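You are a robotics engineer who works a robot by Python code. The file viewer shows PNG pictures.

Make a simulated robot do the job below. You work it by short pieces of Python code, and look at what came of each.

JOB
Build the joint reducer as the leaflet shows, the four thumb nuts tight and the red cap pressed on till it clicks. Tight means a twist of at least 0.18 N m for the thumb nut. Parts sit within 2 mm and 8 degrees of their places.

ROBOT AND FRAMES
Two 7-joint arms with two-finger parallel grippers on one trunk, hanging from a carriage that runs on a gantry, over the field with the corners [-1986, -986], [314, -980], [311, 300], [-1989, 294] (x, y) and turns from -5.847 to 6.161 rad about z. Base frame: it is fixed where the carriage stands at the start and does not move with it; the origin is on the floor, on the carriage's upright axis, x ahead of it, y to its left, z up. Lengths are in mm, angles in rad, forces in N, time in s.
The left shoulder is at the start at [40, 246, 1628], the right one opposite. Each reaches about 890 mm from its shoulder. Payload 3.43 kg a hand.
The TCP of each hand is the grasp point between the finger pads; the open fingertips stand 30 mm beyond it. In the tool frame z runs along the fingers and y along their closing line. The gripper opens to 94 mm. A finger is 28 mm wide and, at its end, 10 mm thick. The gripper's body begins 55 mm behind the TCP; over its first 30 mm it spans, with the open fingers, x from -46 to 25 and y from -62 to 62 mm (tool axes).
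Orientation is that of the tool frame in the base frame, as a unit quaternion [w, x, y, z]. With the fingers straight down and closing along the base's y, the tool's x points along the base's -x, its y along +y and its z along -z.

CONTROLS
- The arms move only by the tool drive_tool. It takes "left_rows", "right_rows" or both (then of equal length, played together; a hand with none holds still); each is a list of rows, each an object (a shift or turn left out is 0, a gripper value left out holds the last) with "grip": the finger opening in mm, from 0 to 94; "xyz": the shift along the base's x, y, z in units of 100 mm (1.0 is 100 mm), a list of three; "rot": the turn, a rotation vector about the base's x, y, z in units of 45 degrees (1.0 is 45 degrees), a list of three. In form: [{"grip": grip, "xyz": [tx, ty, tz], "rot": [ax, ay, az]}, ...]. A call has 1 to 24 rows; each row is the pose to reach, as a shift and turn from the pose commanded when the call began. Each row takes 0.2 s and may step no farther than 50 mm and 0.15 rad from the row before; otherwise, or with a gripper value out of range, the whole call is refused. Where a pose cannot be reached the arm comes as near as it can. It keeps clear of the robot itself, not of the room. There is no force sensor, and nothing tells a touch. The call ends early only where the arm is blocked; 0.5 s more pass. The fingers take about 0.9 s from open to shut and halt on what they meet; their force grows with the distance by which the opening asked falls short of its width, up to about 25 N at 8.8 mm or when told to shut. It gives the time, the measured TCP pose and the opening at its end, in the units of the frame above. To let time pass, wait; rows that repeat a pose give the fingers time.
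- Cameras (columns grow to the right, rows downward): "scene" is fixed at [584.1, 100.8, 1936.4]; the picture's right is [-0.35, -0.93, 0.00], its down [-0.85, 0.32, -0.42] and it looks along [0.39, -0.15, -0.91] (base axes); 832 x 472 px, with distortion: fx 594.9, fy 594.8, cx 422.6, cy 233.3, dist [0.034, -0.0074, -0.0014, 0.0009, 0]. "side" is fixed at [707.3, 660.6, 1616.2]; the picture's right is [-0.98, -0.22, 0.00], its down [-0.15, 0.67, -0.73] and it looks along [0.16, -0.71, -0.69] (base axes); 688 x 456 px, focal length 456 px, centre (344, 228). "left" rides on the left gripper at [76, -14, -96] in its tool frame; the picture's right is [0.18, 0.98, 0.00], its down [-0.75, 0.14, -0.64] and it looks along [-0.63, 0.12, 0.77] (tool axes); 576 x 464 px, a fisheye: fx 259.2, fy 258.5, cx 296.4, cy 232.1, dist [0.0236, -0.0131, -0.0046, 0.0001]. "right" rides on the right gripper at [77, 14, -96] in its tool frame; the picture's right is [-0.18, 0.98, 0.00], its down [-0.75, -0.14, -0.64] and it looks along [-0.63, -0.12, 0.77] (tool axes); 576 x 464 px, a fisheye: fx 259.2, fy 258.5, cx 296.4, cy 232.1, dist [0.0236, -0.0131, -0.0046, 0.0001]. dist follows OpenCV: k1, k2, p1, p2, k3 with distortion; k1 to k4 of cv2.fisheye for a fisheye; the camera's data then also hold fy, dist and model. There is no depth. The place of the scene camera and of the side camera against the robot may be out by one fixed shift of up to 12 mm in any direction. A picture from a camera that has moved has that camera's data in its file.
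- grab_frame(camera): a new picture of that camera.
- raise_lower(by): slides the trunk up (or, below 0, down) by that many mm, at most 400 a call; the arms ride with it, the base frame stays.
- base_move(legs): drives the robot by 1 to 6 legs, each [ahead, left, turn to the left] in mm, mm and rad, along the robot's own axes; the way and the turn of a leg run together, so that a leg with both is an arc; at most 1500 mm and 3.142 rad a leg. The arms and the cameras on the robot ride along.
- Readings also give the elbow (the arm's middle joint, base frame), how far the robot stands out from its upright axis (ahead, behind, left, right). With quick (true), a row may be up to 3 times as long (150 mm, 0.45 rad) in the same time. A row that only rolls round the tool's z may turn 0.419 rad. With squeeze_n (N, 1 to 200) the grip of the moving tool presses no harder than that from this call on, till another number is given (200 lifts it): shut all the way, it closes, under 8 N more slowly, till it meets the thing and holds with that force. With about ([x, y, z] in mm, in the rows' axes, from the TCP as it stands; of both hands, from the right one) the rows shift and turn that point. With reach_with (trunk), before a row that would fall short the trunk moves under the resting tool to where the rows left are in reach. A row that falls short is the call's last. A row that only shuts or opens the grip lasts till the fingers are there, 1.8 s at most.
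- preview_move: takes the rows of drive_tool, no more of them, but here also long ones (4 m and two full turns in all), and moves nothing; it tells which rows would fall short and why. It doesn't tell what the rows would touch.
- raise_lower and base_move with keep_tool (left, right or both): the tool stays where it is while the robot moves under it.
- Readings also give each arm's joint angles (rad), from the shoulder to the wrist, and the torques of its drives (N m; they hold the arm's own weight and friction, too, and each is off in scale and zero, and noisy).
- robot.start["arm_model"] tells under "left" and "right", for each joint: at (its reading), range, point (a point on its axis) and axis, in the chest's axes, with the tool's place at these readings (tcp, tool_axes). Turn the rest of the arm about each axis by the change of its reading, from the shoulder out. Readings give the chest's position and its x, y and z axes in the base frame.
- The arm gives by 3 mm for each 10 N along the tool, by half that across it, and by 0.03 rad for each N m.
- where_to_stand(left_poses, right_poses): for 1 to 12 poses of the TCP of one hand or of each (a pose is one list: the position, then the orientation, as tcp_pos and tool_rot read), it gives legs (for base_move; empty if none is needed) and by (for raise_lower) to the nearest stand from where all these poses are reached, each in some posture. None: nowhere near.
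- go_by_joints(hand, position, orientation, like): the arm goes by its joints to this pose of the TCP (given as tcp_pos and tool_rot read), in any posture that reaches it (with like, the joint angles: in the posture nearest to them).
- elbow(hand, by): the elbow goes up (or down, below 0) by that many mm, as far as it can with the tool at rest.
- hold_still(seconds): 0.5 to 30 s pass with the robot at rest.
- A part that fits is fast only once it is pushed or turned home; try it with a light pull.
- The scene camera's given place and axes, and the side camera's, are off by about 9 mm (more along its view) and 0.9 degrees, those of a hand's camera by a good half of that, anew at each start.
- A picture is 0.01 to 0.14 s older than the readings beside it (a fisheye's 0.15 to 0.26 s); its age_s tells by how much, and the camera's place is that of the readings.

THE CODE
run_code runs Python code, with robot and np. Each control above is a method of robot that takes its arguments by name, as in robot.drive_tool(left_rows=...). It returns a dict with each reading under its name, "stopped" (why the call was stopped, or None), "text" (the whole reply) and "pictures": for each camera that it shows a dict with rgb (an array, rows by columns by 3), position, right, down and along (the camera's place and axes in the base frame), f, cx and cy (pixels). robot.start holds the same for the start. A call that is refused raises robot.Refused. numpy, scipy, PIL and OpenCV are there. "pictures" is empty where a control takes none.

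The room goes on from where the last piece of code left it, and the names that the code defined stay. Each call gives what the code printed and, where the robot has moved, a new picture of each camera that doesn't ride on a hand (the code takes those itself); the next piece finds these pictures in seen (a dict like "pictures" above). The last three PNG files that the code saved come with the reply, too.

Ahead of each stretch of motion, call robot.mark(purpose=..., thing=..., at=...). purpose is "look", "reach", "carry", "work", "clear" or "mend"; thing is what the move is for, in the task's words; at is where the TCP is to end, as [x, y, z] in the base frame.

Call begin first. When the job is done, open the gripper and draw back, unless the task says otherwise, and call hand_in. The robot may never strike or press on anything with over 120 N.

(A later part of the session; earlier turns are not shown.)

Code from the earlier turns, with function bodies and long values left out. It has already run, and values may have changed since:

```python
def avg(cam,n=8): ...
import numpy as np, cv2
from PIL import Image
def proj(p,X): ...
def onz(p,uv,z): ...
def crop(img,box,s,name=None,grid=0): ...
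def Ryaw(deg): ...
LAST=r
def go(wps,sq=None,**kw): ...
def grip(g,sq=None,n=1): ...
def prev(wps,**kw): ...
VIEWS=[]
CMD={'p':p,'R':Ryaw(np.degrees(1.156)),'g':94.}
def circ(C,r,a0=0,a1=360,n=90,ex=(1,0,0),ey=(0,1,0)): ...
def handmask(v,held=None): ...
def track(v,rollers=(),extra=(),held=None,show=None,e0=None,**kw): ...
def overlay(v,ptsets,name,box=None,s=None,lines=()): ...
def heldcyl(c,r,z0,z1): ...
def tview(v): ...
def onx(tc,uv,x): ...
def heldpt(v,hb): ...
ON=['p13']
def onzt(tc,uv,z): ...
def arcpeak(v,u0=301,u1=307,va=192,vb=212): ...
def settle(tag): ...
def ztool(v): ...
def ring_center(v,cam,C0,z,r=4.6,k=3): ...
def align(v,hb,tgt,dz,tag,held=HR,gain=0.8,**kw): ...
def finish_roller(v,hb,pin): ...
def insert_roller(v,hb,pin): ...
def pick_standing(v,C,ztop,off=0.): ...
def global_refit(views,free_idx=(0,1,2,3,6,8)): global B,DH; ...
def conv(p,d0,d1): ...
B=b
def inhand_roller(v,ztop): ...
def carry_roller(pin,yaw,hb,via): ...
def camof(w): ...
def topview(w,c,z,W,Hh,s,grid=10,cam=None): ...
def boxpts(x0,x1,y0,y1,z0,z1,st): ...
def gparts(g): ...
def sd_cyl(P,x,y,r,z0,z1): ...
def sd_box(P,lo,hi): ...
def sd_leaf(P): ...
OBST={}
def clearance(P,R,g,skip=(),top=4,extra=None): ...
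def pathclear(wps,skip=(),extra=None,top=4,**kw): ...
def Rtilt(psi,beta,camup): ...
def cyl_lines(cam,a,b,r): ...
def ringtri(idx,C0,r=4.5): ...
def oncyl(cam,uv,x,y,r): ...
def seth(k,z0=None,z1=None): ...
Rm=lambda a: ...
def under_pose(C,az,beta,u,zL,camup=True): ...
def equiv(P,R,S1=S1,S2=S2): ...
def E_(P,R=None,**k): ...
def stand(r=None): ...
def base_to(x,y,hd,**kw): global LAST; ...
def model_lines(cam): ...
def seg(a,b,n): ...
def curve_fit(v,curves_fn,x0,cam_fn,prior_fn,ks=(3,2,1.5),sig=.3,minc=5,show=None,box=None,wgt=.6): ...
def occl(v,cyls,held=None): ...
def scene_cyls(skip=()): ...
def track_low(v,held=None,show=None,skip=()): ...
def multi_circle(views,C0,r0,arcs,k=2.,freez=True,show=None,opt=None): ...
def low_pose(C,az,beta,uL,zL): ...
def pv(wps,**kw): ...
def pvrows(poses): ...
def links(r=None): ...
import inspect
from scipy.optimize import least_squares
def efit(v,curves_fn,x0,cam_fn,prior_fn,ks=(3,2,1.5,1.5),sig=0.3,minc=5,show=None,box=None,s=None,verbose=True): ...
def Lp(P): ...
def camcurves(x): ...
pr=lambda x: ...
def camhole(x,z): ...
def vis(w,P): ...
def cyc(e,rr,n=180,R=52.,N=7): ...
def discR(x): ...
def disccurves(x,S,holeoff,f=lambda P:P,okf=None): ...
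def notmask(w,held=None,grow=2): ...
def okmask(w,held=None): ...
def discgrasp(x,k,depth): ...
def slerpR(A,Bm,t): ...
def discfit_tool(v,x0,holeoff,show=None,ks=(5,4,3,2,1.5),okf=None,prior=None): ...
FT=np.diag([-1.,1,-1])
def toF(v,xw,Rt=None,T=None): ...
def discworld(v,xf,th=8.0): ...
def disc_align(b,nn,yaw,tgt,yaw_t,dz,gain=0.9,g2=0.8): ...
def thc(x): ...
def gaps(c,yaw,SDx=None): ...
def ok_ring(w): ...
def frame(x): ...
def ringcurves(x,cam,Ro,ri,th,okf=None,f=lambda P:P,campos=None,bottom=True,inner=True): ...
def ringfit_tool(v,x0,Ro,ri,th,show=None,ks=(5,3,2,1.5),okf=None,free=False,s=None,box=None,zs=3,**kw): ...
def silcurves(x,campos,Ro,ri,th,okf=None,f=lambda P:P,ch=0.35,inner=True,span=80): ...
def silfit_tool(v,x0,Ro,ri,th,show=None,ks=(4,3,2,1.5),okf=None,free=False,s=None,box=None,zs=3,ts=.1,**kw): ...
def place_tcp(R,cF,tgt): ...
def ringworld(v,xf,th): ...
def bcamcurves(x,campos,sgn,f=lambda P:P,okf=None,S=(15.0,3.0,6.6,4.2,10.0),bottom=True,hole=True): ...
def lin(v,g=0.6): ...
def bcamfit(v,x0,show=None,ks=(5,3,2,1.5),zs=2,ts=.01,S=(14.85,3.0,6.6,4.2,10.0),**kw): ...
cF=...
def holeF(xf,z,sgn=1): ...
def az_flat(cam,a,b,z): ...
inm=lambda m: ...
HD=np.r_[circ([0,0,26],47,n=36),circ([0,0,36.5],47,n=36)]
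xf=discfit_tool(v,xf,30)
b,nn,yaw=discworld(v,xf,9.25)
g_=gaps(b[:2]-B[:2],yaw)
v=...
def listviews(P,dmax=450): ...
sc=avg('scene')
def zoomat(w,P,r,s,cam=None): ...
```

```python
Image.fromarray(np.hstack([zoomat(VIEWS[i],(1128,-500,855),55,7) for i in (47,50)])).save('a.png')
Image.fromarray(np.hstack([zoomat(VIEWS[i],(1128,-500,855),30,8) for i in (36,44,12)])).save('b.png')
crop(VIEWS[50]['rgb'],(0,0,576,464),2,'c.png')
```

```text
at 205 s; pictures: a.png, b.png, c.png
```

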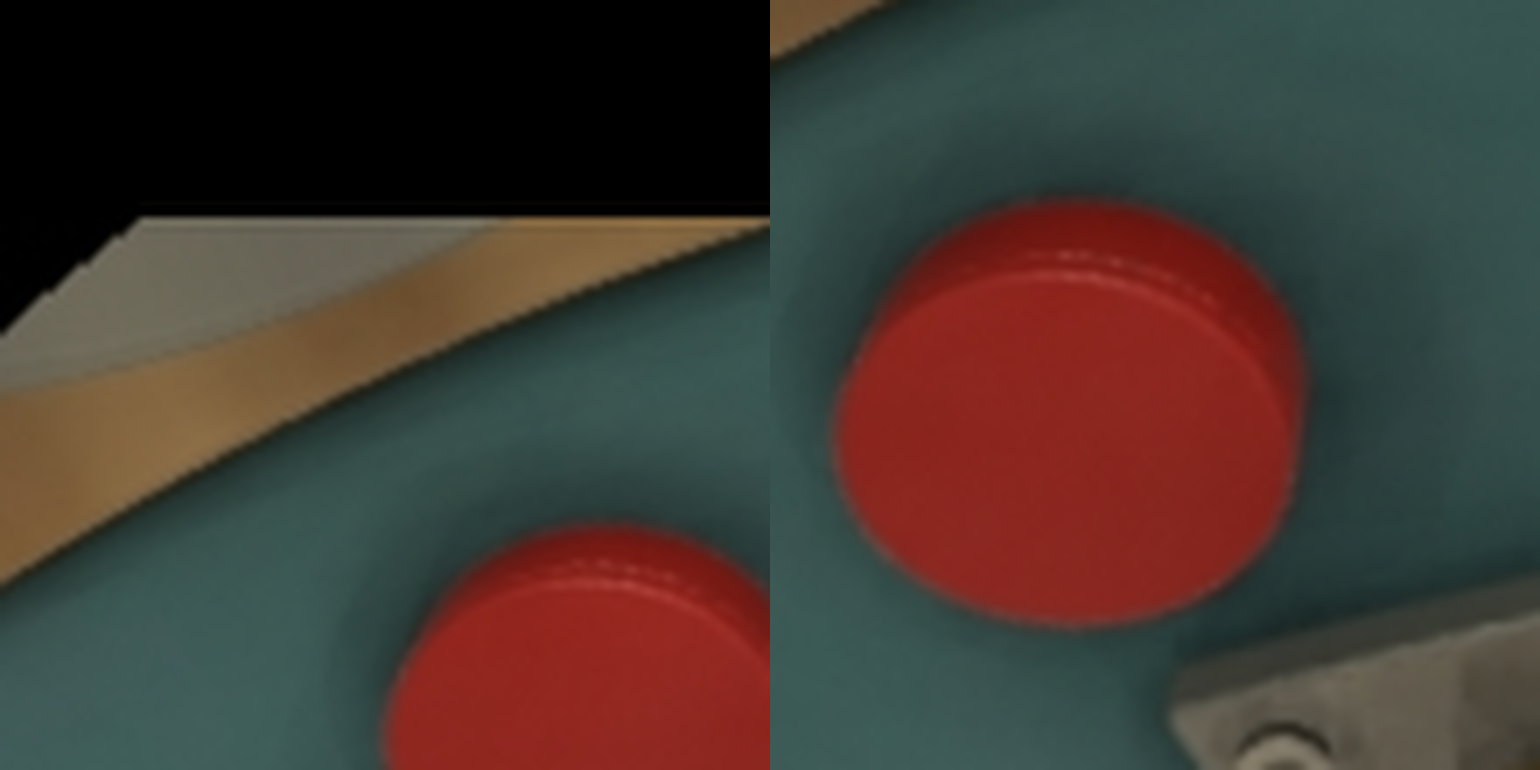

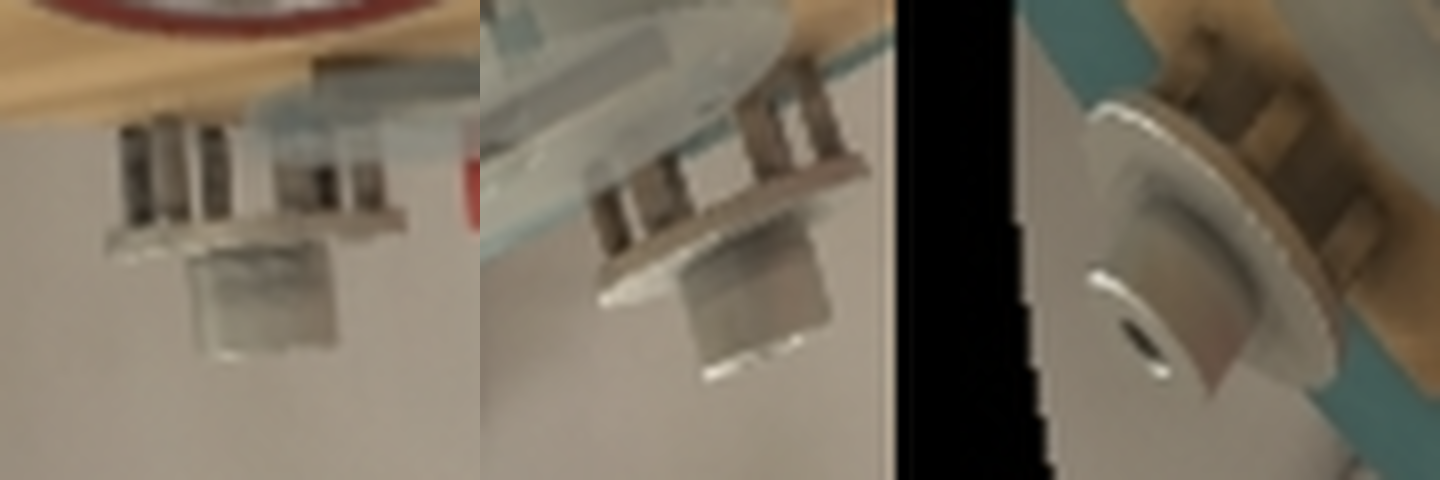

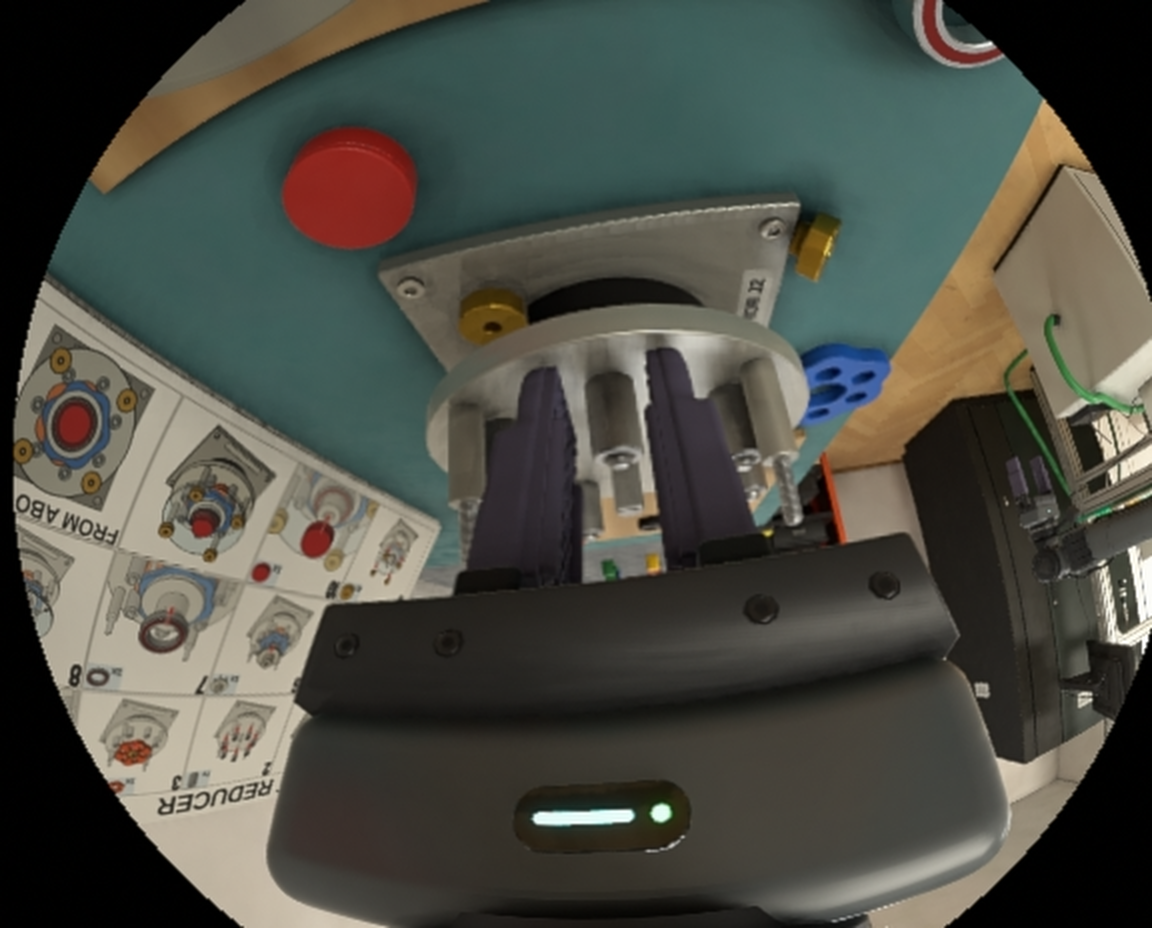

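```python
def cylsil(campos,a,b,r,n=10,t0=0.1,t1=0.9):
    a,b=np.array(a,float),np.array(b,float); ax=(b-a)/np.linalg.norm(b-a); d=campos-a; d=d-ax*(d@ax); L=np.linalg.norm(d); d/=L; s=np.cross(ax,d)
    c=r/L; out=[]
    for sg in (1,-1):
        o=r*(c*d+sg*np.sqrt(1-c*c)*s); out.append(seg(a+(b-a)*t0+o,a+(b-a)*t1+o,n))
    return out
def hublines(cam,c,yaw,H,Rm=np.eye(3)):
    Rf,zf0,zf1,Rb,zt,rp=H; c=np.array(c,float); T=lambda P:c+np.array(P,float)@Rm.T; L=[]
    for r,z in ((Rf,zf0),(Rf,zf1),(Rb,zf1),(Rb,zt)): L.append(proj(cam,T(circ([0,0,z],r,0,360.01,50))))
    for k in range(6):
        a=np.radians(yaw+60*k); p=np.array([28*np.cos(a),28*np.sin(a),0])
        L+=[proj(cam,s) for s in cylsil(cam['position'],T(p),T(p+[0,0,zf0]),rp,2,0,1)]
    return L
def zoomlines(w,P,r,s,L,cam=None):
    cam=cam or camof(w); u=proj(cam,np.array(P,float)); x0,y0=int(u[0]-r),int(u[1]-r); im=zoomat(w,P,r,s,cam).copy()
    for l in L:
        q=((l-[x0,y0]+.5)*s-.5); cv2.polylines(im,[np.round(q*16).astype(np.int32)],False,(0,255,0),1,cv2.LINE_AA,4)
    return im
H=(36,25,31,17,56,4); c=(1128,-500,827.5)
ims=[zoomlines(VIEWS[i],(1128,-500,855),28,9,hublines(camof(VIEWS[i]),c,0,H)) for i in (36,44,12,58,60,24)]
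Image.fromarray(np.vstack([np.hstack(ims[:3]),np.hstack(ims[3:])])).save('a.png')
```

```text
at 205 s; pictures: a.png
```

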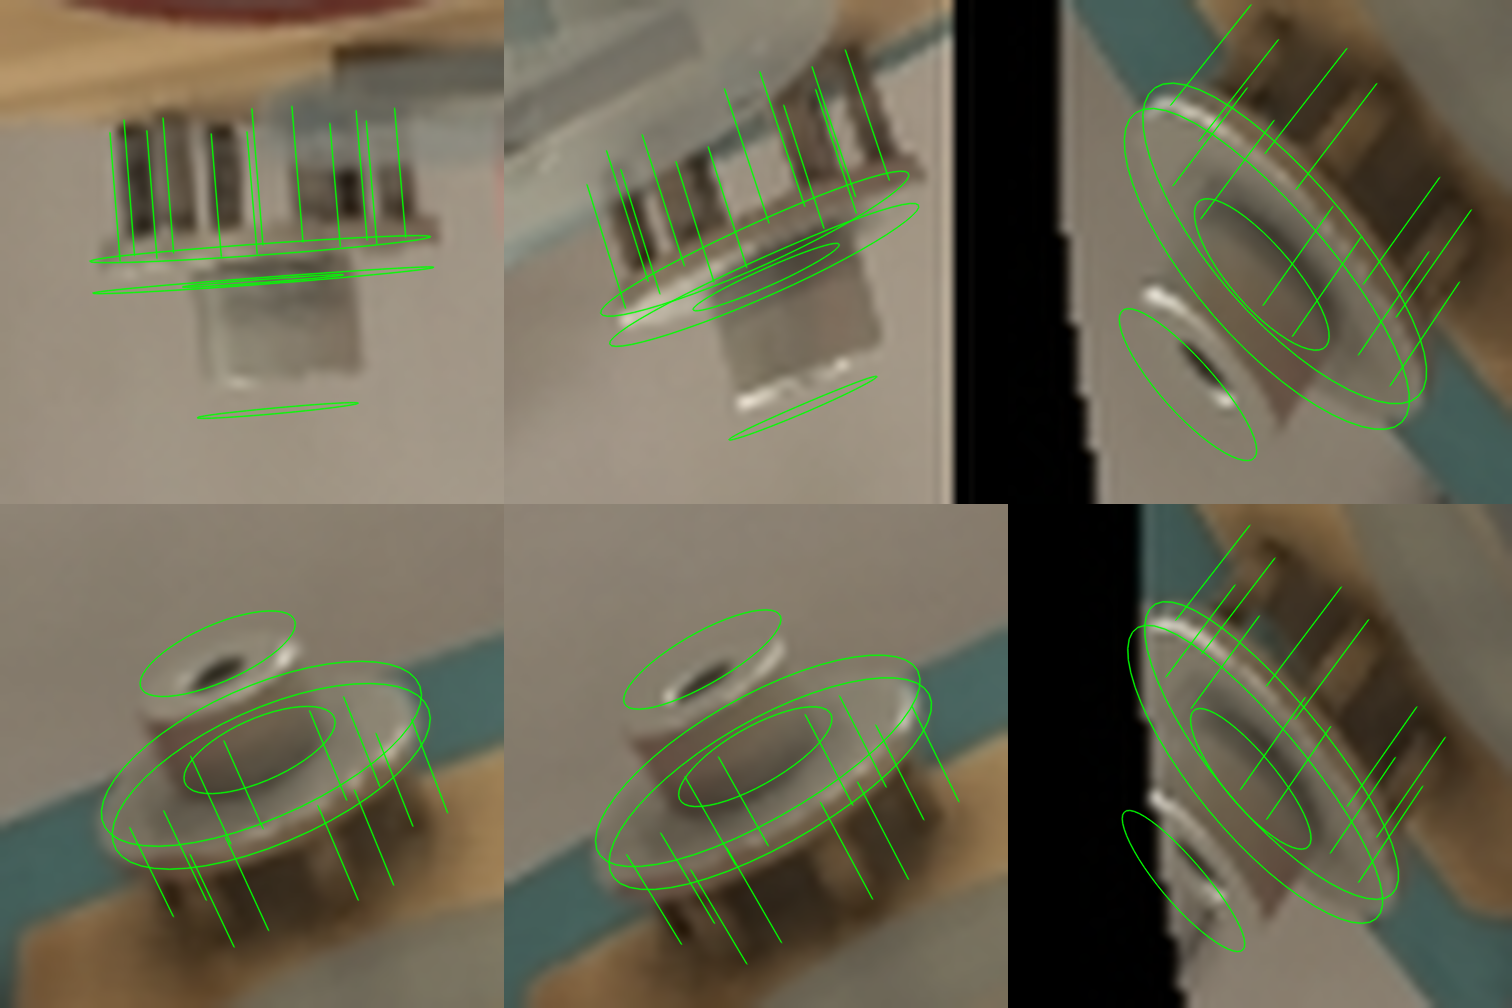

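```python
sh=np.array([0,470.,0])
p0=CMD['p'].copy()
Ph=np.array([1129.5,-498,892.])
wps=[dict(p=p0+[2,2,45],R=CMD['R'],g=90.5,r=20,v=25),dict(p=Ph+sh+[0,0,105],R=Ryaw(80.5),g=48)]
prev(wps); print(pathclear(wps,top=3))
def chain(L): prev(wps+[dict(p=np.array(P,float)+sh,R=R) for P,R in L],v=250,w=.6)
chain([(Ph,Ryaw(80.5)),(Ph+[0,0,120],Ryaw(80.5)),((B[0],B[1],1000),Ryaw(120)),((B[0],B[1],940),Ryaw(120))])
chain([((1111,-356,865),Ryaw(90)),((940,-273,860),Ryaw(120)),((931,-563,855),Ryaw(150)),((1101,-59,945),Ryaw(200)),((1101,-59,945),Ryaw(70))])
Pn,Rn,outn=low_pose((1092,-156.3),-74,68.5,-1,829)
print(Pn,clearance(Pn,Rn,32,skip=('n4','cover'),top=5))
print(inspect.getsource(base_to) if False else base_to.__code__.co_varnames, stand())
```

```text
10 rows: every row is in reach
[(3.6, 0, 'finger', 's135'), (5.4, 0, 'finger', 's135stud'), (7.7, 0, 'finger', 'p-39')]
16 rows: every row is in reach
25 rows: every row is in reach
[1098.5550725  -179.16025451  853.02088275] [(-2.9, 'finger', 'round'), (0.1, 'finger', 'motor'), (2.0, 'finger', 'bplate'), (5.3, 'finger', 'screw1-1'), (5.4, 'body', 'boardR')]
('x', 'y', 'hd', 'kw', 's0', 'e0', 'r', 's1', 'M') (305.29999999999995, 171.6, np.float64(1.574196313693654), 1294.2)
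at 205 s; pictures: scene, side
```

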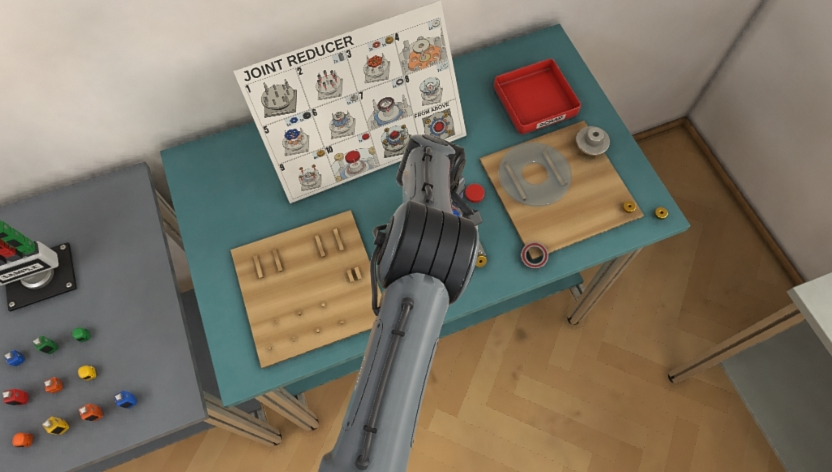

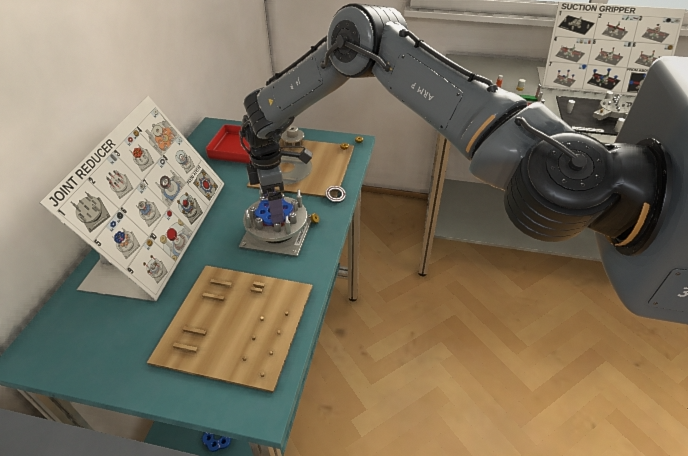

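```python
robot.mark(purpose='reach',thing='grey hub',at=Ph.round(1).tolist())
go(wps)
x_,y_,hd_=LAST['robot x, y, heading']
base_to(x_,y_-470,hd_)
print(LAST['robot x, y, heading'],LAST['right_tcp_pos'],CMD['p'],LAST['stopped'])
v=settle('over_hub')
crop(v['rgb'],(0,0,576,464),2,'a.png')
zz=zoomlines(v,(1129,-498,860),45,10,hublines(camof(v),(1129.5,-498,827.5),-9.5,(36,22,27,17.5,50,4))); Image.fromarray(zz).save('b.png')
```

```text
[10 rows] t 207.6 tcp [1128.5  -27.9  998.2] err [-1.   0.1  1.2] rerr [-0.001  0.004  0.004] gap 48.5 q [ 0.82  2.13 -2.39  1.04 -0.13  0.9   1.23] tq [-8.87, 16.36, -0.25, -7.42, 0.24, 0.03, 0.05] chest 1294.2 
look pre_base 99 n 1 of 2 tcp [1128.76  -28.51  998.31] err [-0.74 -0.51  1.31] [0.001  0.0023 0.0018]
look post_base 100 n 1 of 2 tcp [1131.07 -491.4   998.95] err [-0.23  2.5   0.75] [0.0019 0.0035 0.0014]
base t 210.7 tcp [1131.3 -493.9  998.2] err [-0.4 -1.4  0.4] rerr [-0.001  0.004  0.001] gap 48.5 q [ 0.82  2.13 -2.39  1.05 -0.13  0.89  1.24] tq [-9.28, 15.99, -0.08, -7.37, 0.21, 0.04, 0.06] chest 1296.0 
stand [ 305.3    171.55     1.574 1294.2  ] [ 306.25  -292.05     1.576 1296.   ]
[305.5, -291.7, 1.574] [1131.3, -493.9, 998.2] [1131.70662642 -492.52486671  997.8202326 ] None
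look over_hub 101 n 4 of 5 tcp [1131.06 -491.49  998.95] err [-0.65  1.03  1.13] [0.0019 0.0036 0.0015]
at 211 s; pictures: scene, side, a.png, b.png
```

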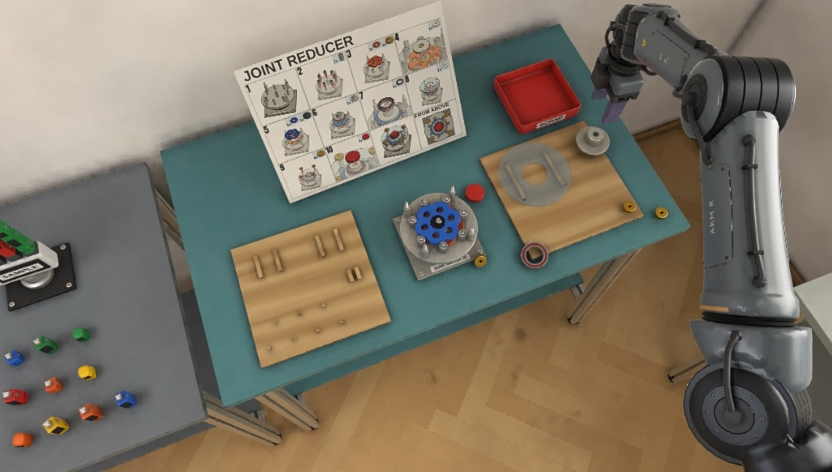

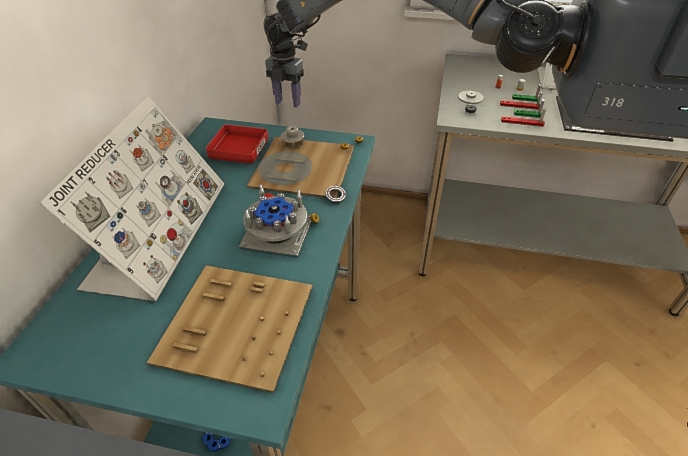

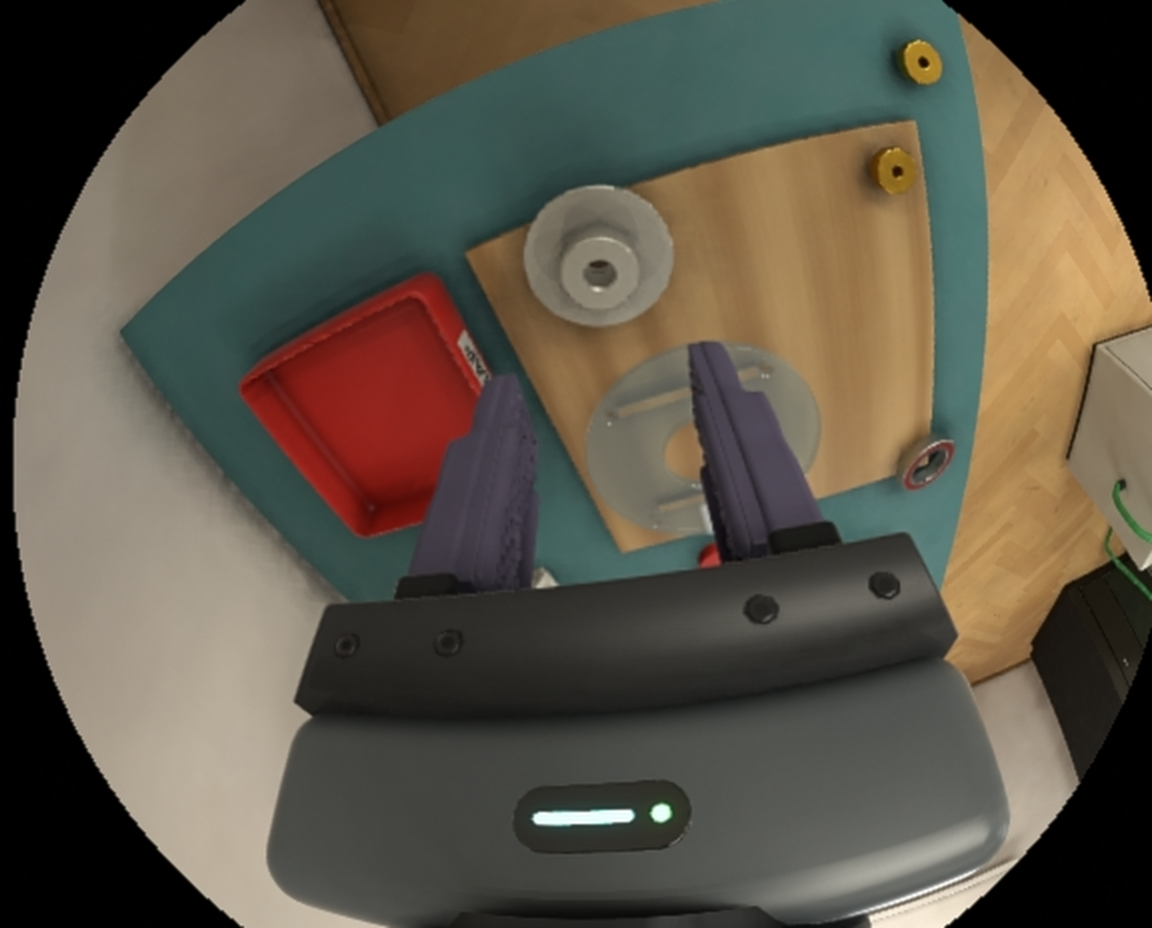

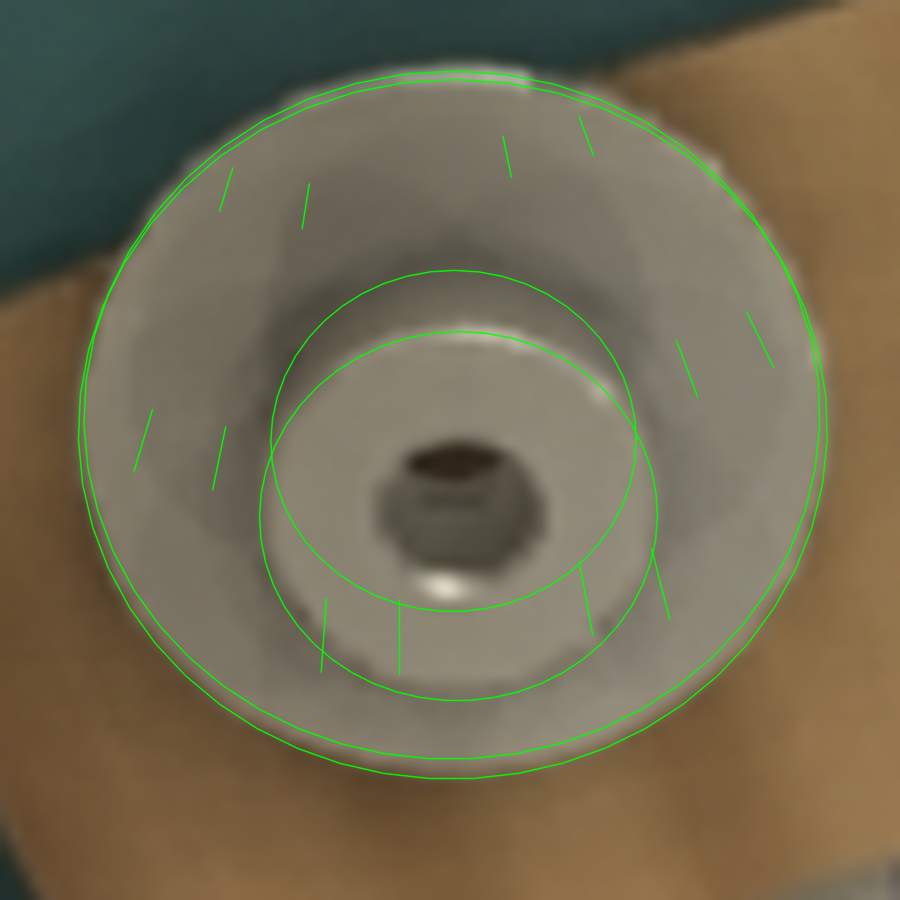

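```python
from scipy.ndimage import map_coordinates, gaussian_filter1d
import matplotlib; matplotlib.use('Agg')
import matplotlib.pyplot as plt
HC0=np.array([1129.5,-498.7,827.5])
def pinprofile(w,c,zs=(11,13,15,17)):
    cam=camof(w); d=cam['position']-c; d[2]=0; L=np.linalg.norm(d); d/=L; s=np.array([-d[1],d[0],0]); u=np.arange(-45,45.01,.25)
    g=(w['rgbf'].mean(2)/255)**2.2; pr=0
    for z in zs:
        uv=proj(cam,c+u[:,None]*s+[0,0,z]); pr=pr+map_coordinates(g,[uv[:,1],uv[:,0]],order=3)
    return u,pr/len(zs),np.degrees(np.arctan2(d[1],d[0])),L
fig,ax=plt.subplots(5,1,figsize=(12,13))
for a_,i in zip(ax,(35,36,37,44,45)):
    u,pr,az,L=pinprofile(VIEWS[i],HC0)
    def model(x):
        yaw,u0,rp,bg,sig=x[:5]; th=np.radians(yaw+60*np.arange(6)-az); dep=28*np.cos(th); uk=28*np.sin(th)*L/(L-dep)+u0; rk=rp*L/(L-dep)
        m=np.full_like(u,bg)+x[11]*u
        for k in np.argsort(dep):
            o=np.clip((rk[k]-np.abs(u-uk[k]))/.25+.5,0,1); m=m*(1-o)+o*x[5+k]
        return gaussian_filter1d(m,abs(sig)/.25)
    best=None
    for u0 in (-3,-1.5,0,1.5,3):
        x0=np.r_[-9.5,u0,4,pr.max()*.9,1.0,[pr.min()*1.5]*6,0]
        so=least_squares(lambda x:np.r_[(model(x)-pr)[np.abs(u)<38],(x[2]-4)*.02],x0,x_scale='jac')
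        if best is None or so.cost<best.cost: best=so
    print(i,round(az,1),best.x[:5].round(2),round(best.cost,4)); a_.plot(u,pr); a_.plot(u,model(best.x))
plt.tight_layout(); plt.savefig('a.png',dpi=80)
```

```text
Traceback (most recent call last):
  File "code156", line 2, in <module>
    import matplotlib; matplotlib.use('Agg')
    ^^^^^^^^^^^^^^^^^
ModuleNotFoundError: No module named 'matplotlib'
at 211 s; pictures: none, as the robot has not moved
```

```python
HC0=np.array([1129.5,-498.7,827.5])
def pinprofile(w,c,zs=(11,13,15,17)):
    cam=camof(w); d=cam['position']-c; d[2]=0; L=np.linalg.norm(d); d/=L; s=np.array([-d[1],d[0],0]); u=np.arange(-45,45.01,.25)
    g=(w['rgbf'].mean(2)/255)**1.5; pr=0
    for z in zs:
        uv=proj(cam,c+u[:,None]*s+[0,0,z]); pr=pr+map_coordinates(g,[uv[:,1],uv[:,0]],order=3)
    return u,pr/len(zs),np.degrees(np.arctan2(d[1],d[0])),L
def plot(ys,W=1100,Hh=180):
    im=np.full((Hh,W,3),255,np.uint8); lo=min(y.min() for y in ys); hi=max(y.max() for y in ys)
    for y,c in zip(ys,((0,0,255),(255,0,0),(0,160,0))):
        cv2.polylines(im,[np.c_[np.linspace(0,W-1,len(y)),Hh-5-(y-lo)/(hi-lo+1e-9)*(Hh-10)].astype(np.int32)],False,c,1,cv2.LINE_AA)
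    return im
ims=[]
for i in (35,36,37,44,45):
    u,pr,az,L=pinprofile(VIEWS[i],HC0)
    def model(x):
        yaw,u0,rp,bg,sig=x[:5]; th=np.radians(yaw+60*np.arange(6)-az); dep=28*np.cos(th); uk=28*np.sin(th)*L/(L-dep)+u0; rk=rp*L/(L-dep)
        m=np.full_like(u,bg)+x[11]*u
        for k in np.argsort(dep):
            o=np.clip((rk[k]-np.abs(u-uk[k]))/.25+.5,0,1); m=m*(1-o)+o*x[5+k]
        return gaussian_filter1d(m,abs(sig)/.25)
    best=None
    for u0 in (-3,-1.5,0,1.5,3):
        x0=np.r_[-9.5,u0,4,pr.max()*.9,1.0,[pr.min()*1.5]*6,0]
        so=least_squares(lambda x:np.r_[(model(x)-pr)[np.abs(u)<38],(x[2]-4)*.02],x0,x_scale='jac')
        if best is None or so.cost<best.cost: best=so
    print(i,round(az,1),best.x[:5].round(2),round(best.cost,4)); ims.append(plot([pr,model(best.x)]))
Image.fromarray(np.vstack(ims)).save('a.png')
```

```text
35 132.0 [-8.65 -1.03  4.02  0.44  1.64] 0.1585
36 129.9 [-9.22 -0.38  3.74  0.42  0.96] 0.0813
37 129.9 [-9.56 -0.49  4.03  0.43  1.35] 0.1099
44 76.0 [-8.95 -2.26  3.75  0.41  0.92] 0.0373
45 76.2 [-8.68 -1.48  3.6   0.45  0.99] 0.0595
at 211 s; pictures: a.png
```

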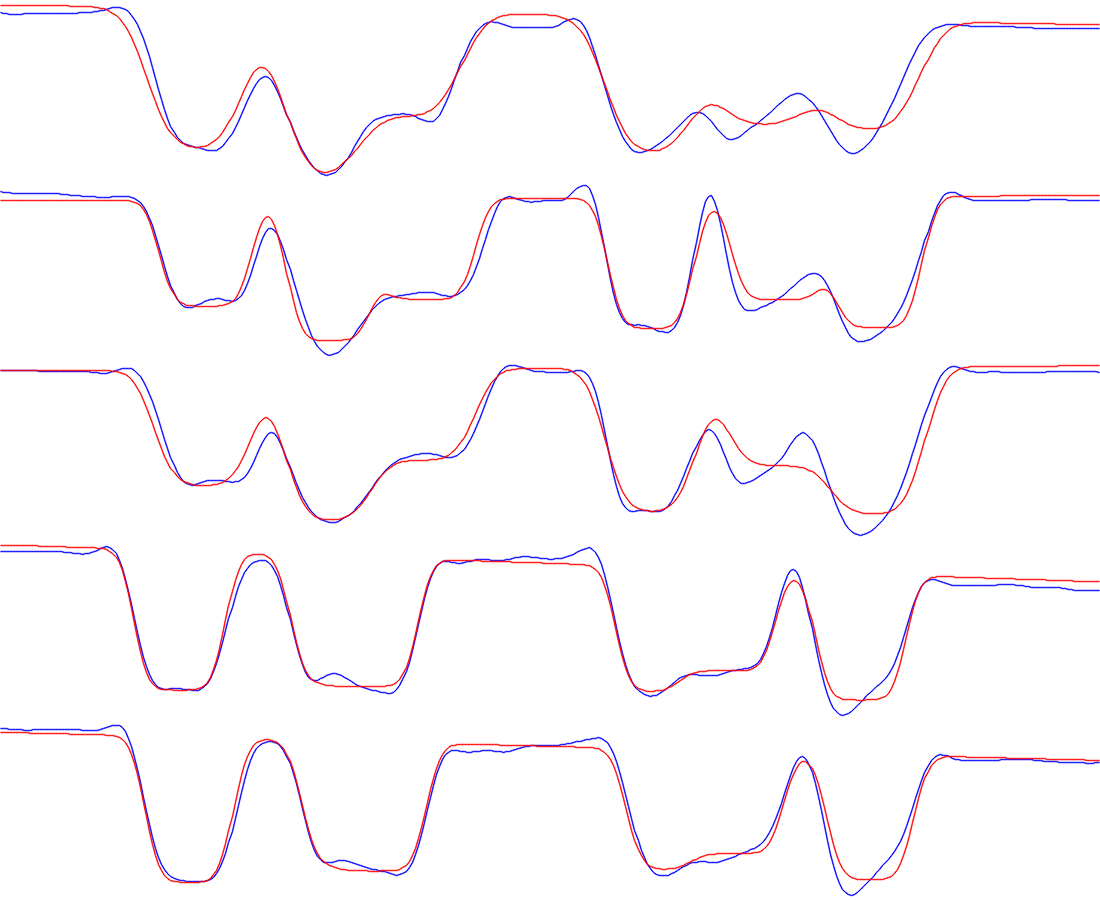

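```python
Rg=Ryaw(81); Pg=np.array([1129.5,-498.9,893.])-[-0.3,0.3,0.8]
wps=[dict(p=Pg+[0,0,35],R=Rg,g=48,r=10),dict(p=Pg,R=Rg,v=18)]
prev(wps); go(wps,vend=4)
v=settle('at_hub')
tv=tview(v); okf=okmask(v)
def hubcurves(x,H,okf=None,f=lambda P:P*[-1,1,-1],campos=None,parts='fbth'):
    """x: centre of the pin-tip plane, tilt, yaw"""
    Rf,zf0,zf1,Rb,zt,rp=H; Rm=discR(x); T=lambda P:f(x[:3]+np.array(P)@Rm.T); o={} if okf is None else dict(ok=okf)
    d=Rm.T@(campos-x[:3]); a=np.degrees(np.arctan2(d[1],d[0])); C=[]
    if 'f' in parts: C+=[(T(circ([0,0,zf0+.4],Rf,a-60,a+60,40)),o),(T(circ([0,0,zf1-.4],Rf,a+70,a+140,24)),o),(T(circ([0,0,zf1-.4],Rf,a-140,a-70,24)),o)]
    if 't' in parts: C+=[(T(circ([0,0,zt-.4],Rb-.4,a-75,a+75,36)),o),(T(circ([0,0,zt-.4],Rb-.2,a+110,a+250,36)),o)]
    if 'h' in parts: C+=[(T(circ([0,0,zt-.3],6.9,0,360,30)),o)]
    return C
HH=(36,22,27,17.5,50,4)
x0=toF(v,np.r_[HC0,0,0,np.radians(-9)])
xh,sg=efit(v,lambda x:hubcurves(x,(x[6],22,27,x[7],x[8],4),okf,campos=cF),np.r_[x0,36,17.5,50],lambda x:tv,lambda x:np.r_[(x[2]-x0[2])/1,x[3:5]/.004,(x[5]-x0[5])/.001,(x[6]-36)/1,(x[7]-17.5)/1,(x[8]-50)/2],ks=(4,3,2,1.5),minc=3,show='a.png')
print(x0.round(2),xh.round(2))
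crop(lin(v,.6)['rgb'],(220,110,390,270),6.5,'b.png',grid=10)
```

```text
5 rows: every row is in reach
[5 rows] t 213.1 tcp [1130.2 -499.1  896.1] err [0.4 0.1 3.9] rerr [0.    0.    0.004] gap 48.5 q [ 1.73  2.08 -2.55  0.5  -1.    0.66  0.39] tq [-9.88, -2.93, 1.91, -5.18, 0.15, -0.09, 0.12] chest 1296.9 
    ['right hand out of reach, approached as far as the arm can: row 5 (row 5: joint 3 at its end (1 is at the shoulder); short by 3.0 mm and 0.0 rad)']
look at_hub 102 n 4 of 5 tcp [1129.46 -498.25  895.73] err [-0.34  0.95  3.53] [ 0.0012 -0.0016  0.0023]
efit n 125 med 0.17 per [(40, -0.0), (4, -0.0), (2, 0.32), (26, 0.01), (29, -0.03), (24, 0.08)]
[ -0.54  -0.01 -68.23   0.     0.    -1.57] [  0.05  -0.72 -68.64   0.     0.01  -1.57  37.11  18.21  46.95]
at 214 s; pictures: scene, side, a.png, b.png
```

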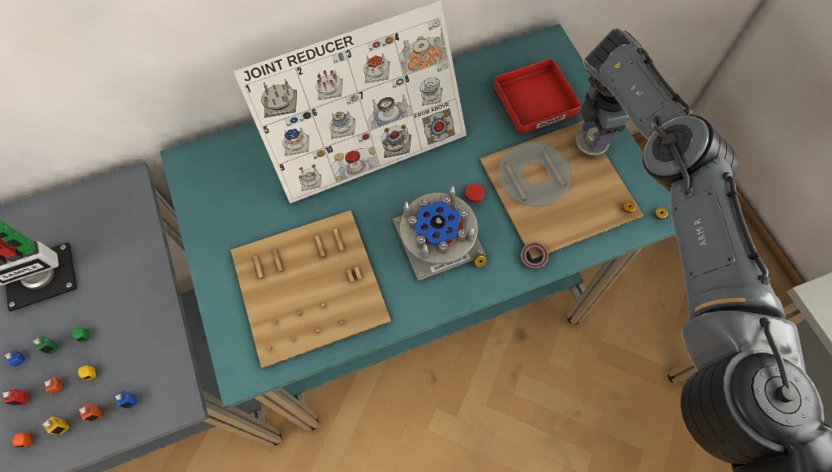

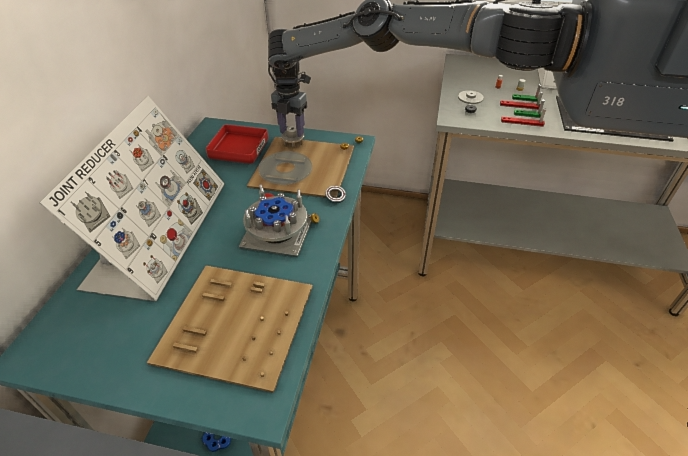

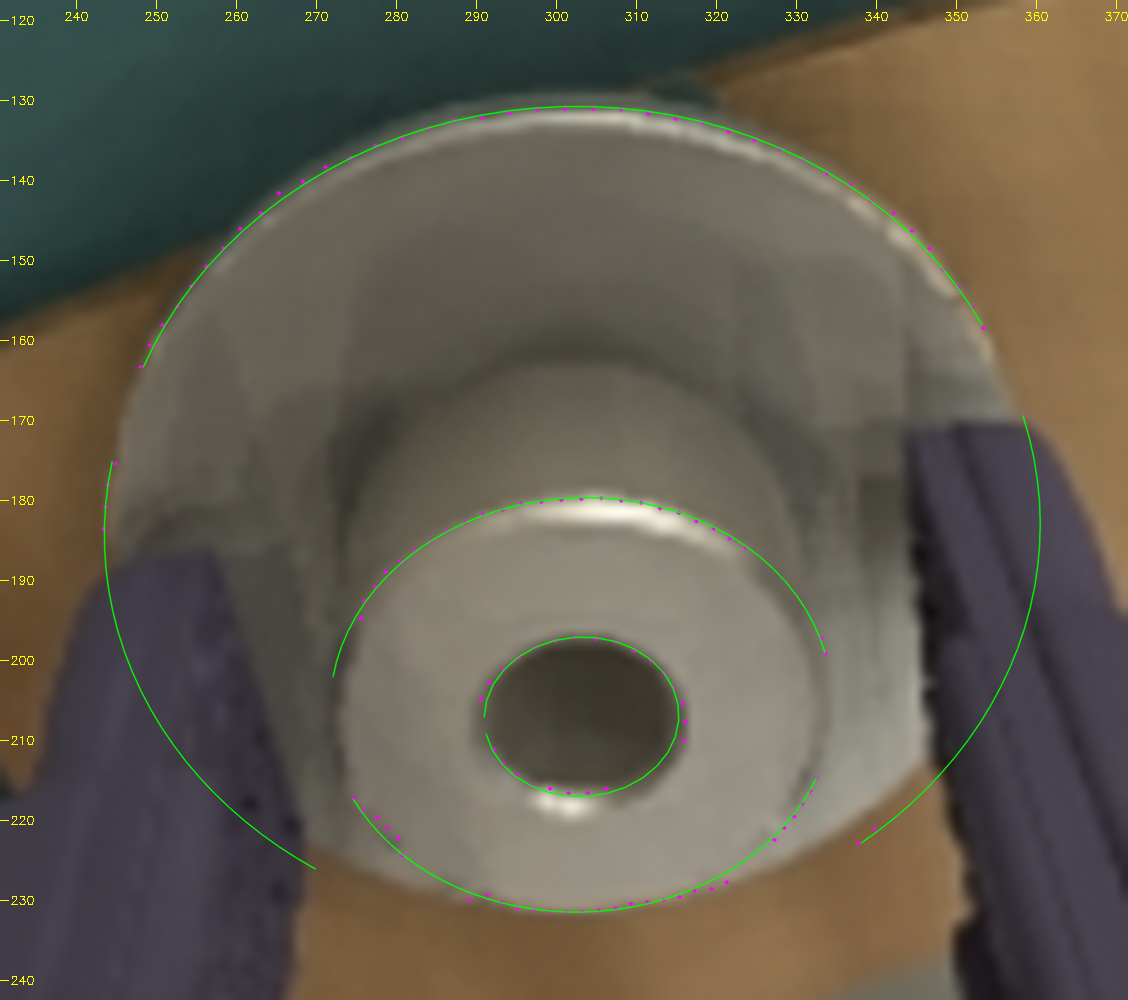

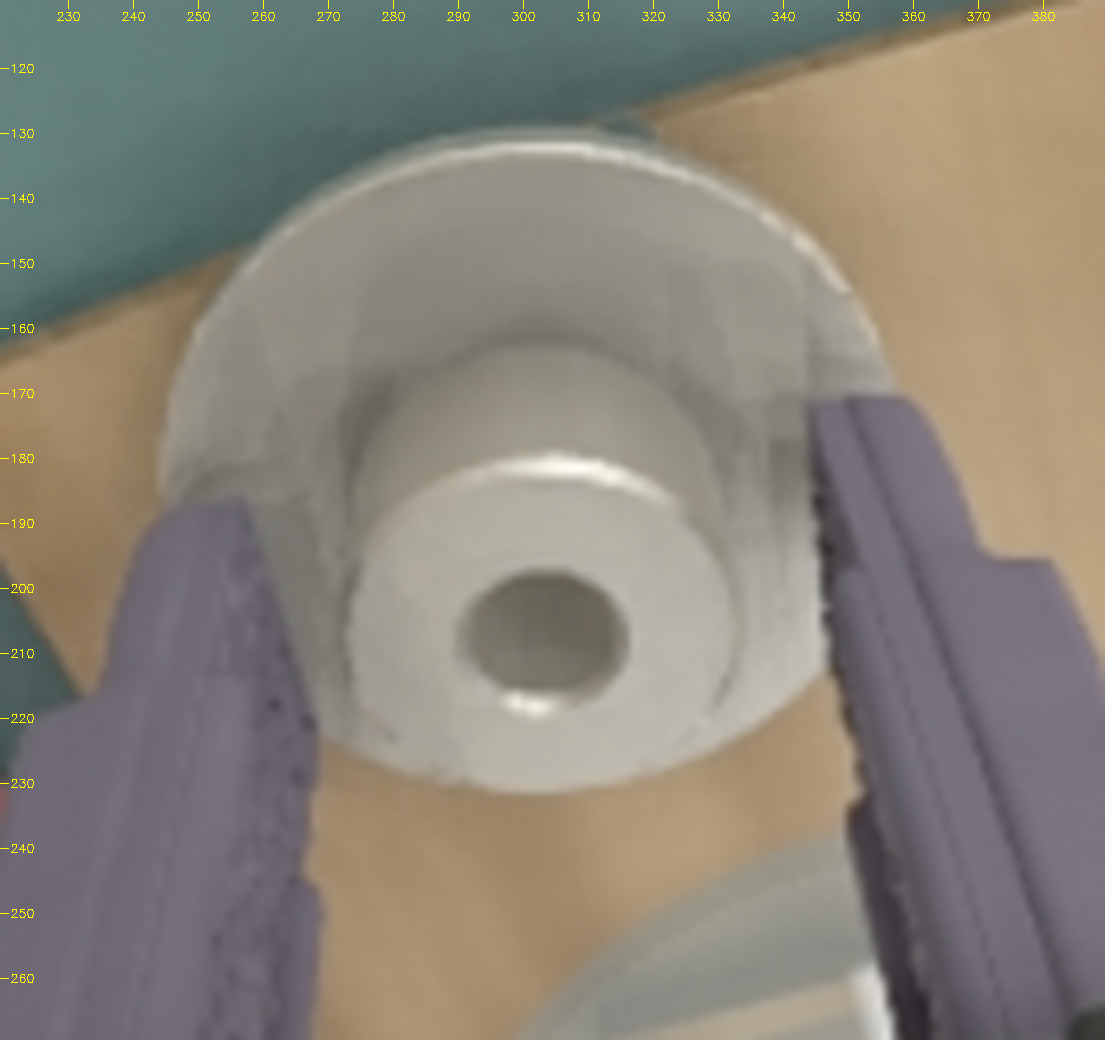

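```python
CMD['p']=CMD['p']+[0,0,3.0]
grip(0)
v=settle('held_hub')
tv=tview(v); okf=okmask(v)
L=hublines(tv,[0,0,0],0,HH)
def hubov(v,x,H,name,box=(225,110,385,260),s=7,g=.6):
    tv=tview(v); Rm=FT@discR(x); L=hublines(tv,FT@x[:3],0,H,Rm)
    for k in range(6):
        a=np.radians(60*k); L.append(proj(tv,(x[:3]+circ([28*np.cos(a),28*np.sin(a),0],4,0,360.01,20)@discR(x).T)*[-1,1,-1]))
    overlay(lin(v,g),[L[0][:1]],name,box=box,s=s,lines=L)
x0=toF(v,np.r_[HC0,0,0,np.radians(-9)]); x0[1]=0
hubov(v,x0,(36,22,27,17.5,50,4),'a.png')
print(x0)
```

```text
[1 rows] t 214.7 tcp [1129.9 -497.8  895.7] err [0.1 1.4 0.5] rerr [0.002 0.004 0.001] gap 34.1 q [ 1.73  2.07 -2.58  0.5  -0.99  0.69  0.41] tq [-9.67, -3.28, 2.0, -5.5, 0.32, 0.08, 0.04] chest 1296.9 
look held_hub 103 n 4 of 5 tcp [1129.02 -498.38  896.05] err [-0.78  0.82  0.85] [0.0055 0.0022 0.0007]
[ -0.59342886   0.         -68.54812545  -0.00300347   0.00513725  -1.57145267]
at 215 s; pictures: scene, side, a.png
```

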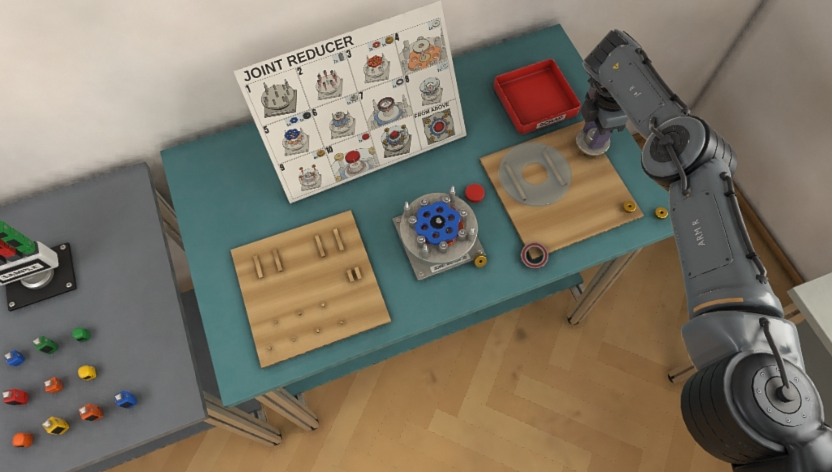

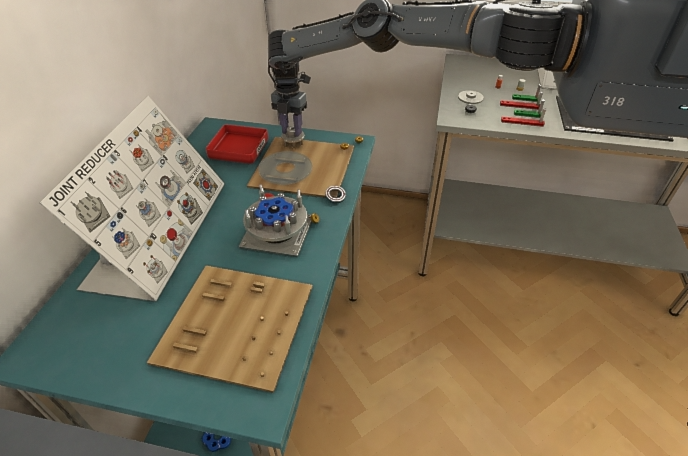

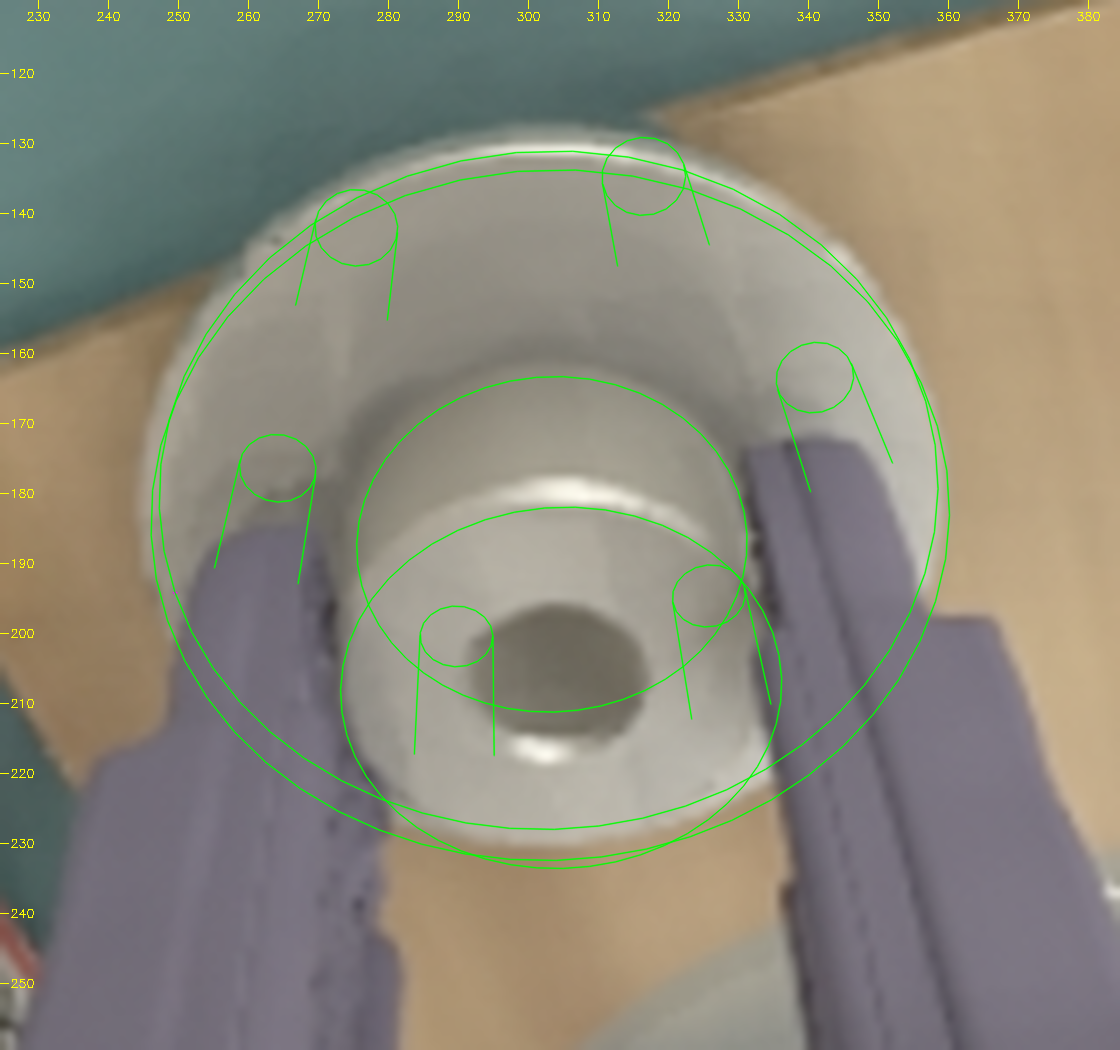

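```python
OBST.pop('hub',None)
xh=x0.copy(); xh[:2]=[-1.4,0]; xh[3:5]=0
Rpl=Ryaw(120); Ppl=place_tcp(Rpl,xh[:3],[B[0],B[1],905.5])-[0.3,0,0.7]
p0=CMD['p'].copy()
wps=[dict(p=p0+[-4,4,40],R=CMD['R'],g=0,r=18,v=20),dict(p=np.array([1085,-300,1005.]),r=70),dict(p=Ppl+[1,-6,36],R=Rpl,r=20),dict(p=Ppl,R=Rpl,v=20)]
prev(wps)
HB=np.r_[circ([1.4,0,18],18.5,n=24),circ([1.4,0,41],38,n=36),circ([1.4,0,47],38,n=36),circ([1.4,0,69],33,n=36)]
print(pathclear([dict(w,g=35) for w in wps],extra=HB,start=(p0,CMD['R'],35),top=6))
robot.mark(purpose='carry',thing='grey hub',at=(Ppl-[0,0,29]).round(1).tolist())
go(wps,vend=4)
v=settle('hov_hub'); track(v,rollers=ON,held=HB,show='b.png'); print(v['T']-CMD['p'])
hubov(v,xh,(37,22,27,17.5,49,4),'a.png',box=(215,95,395,260),s=6.5,g=.8)
```

```text
15 rows: every row is in reach
[(3.8, 0, 'held', 'boardR'), (5.3, 14, 'held', 'discB'), (11.3, 14, 'held', 'p-141'), (11.3, 14, 'held', 'p167'), (11.5, 0, 'held', 'table'), (11.5, 14, 'held', 'p-90')]
[15 rows] t 218.6 tcp [1050.6 -105.   971.9] err [-1.1  1.6 -1.4] rerr [-0.004  0.005  0.003] gap 34.1 q [ 1.    1.9  -1.46  1.45 -1.16  0.23  0.65] tq [2.02, 13.37, 7.81, -1.7, 0.26, -0.06, 0.16] chest 1296.4 
look hov_hub 104 n 4 of 5 tcp [1049.52 -106.46  973.99] err [-2.2   0.19  0.65] [-0.0006  0.0052 -0.0013]
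track hov_hub e [ 1.29  0.82 -0.53] [ 0.     -0.0008  0.0004] n 170 med 0.16 tool [1050.81 -105.64  973.46]
[-0.91049645  1.00338798  0.11064555]
at 219 s; pictures: scene, side, b.png, a.png
```

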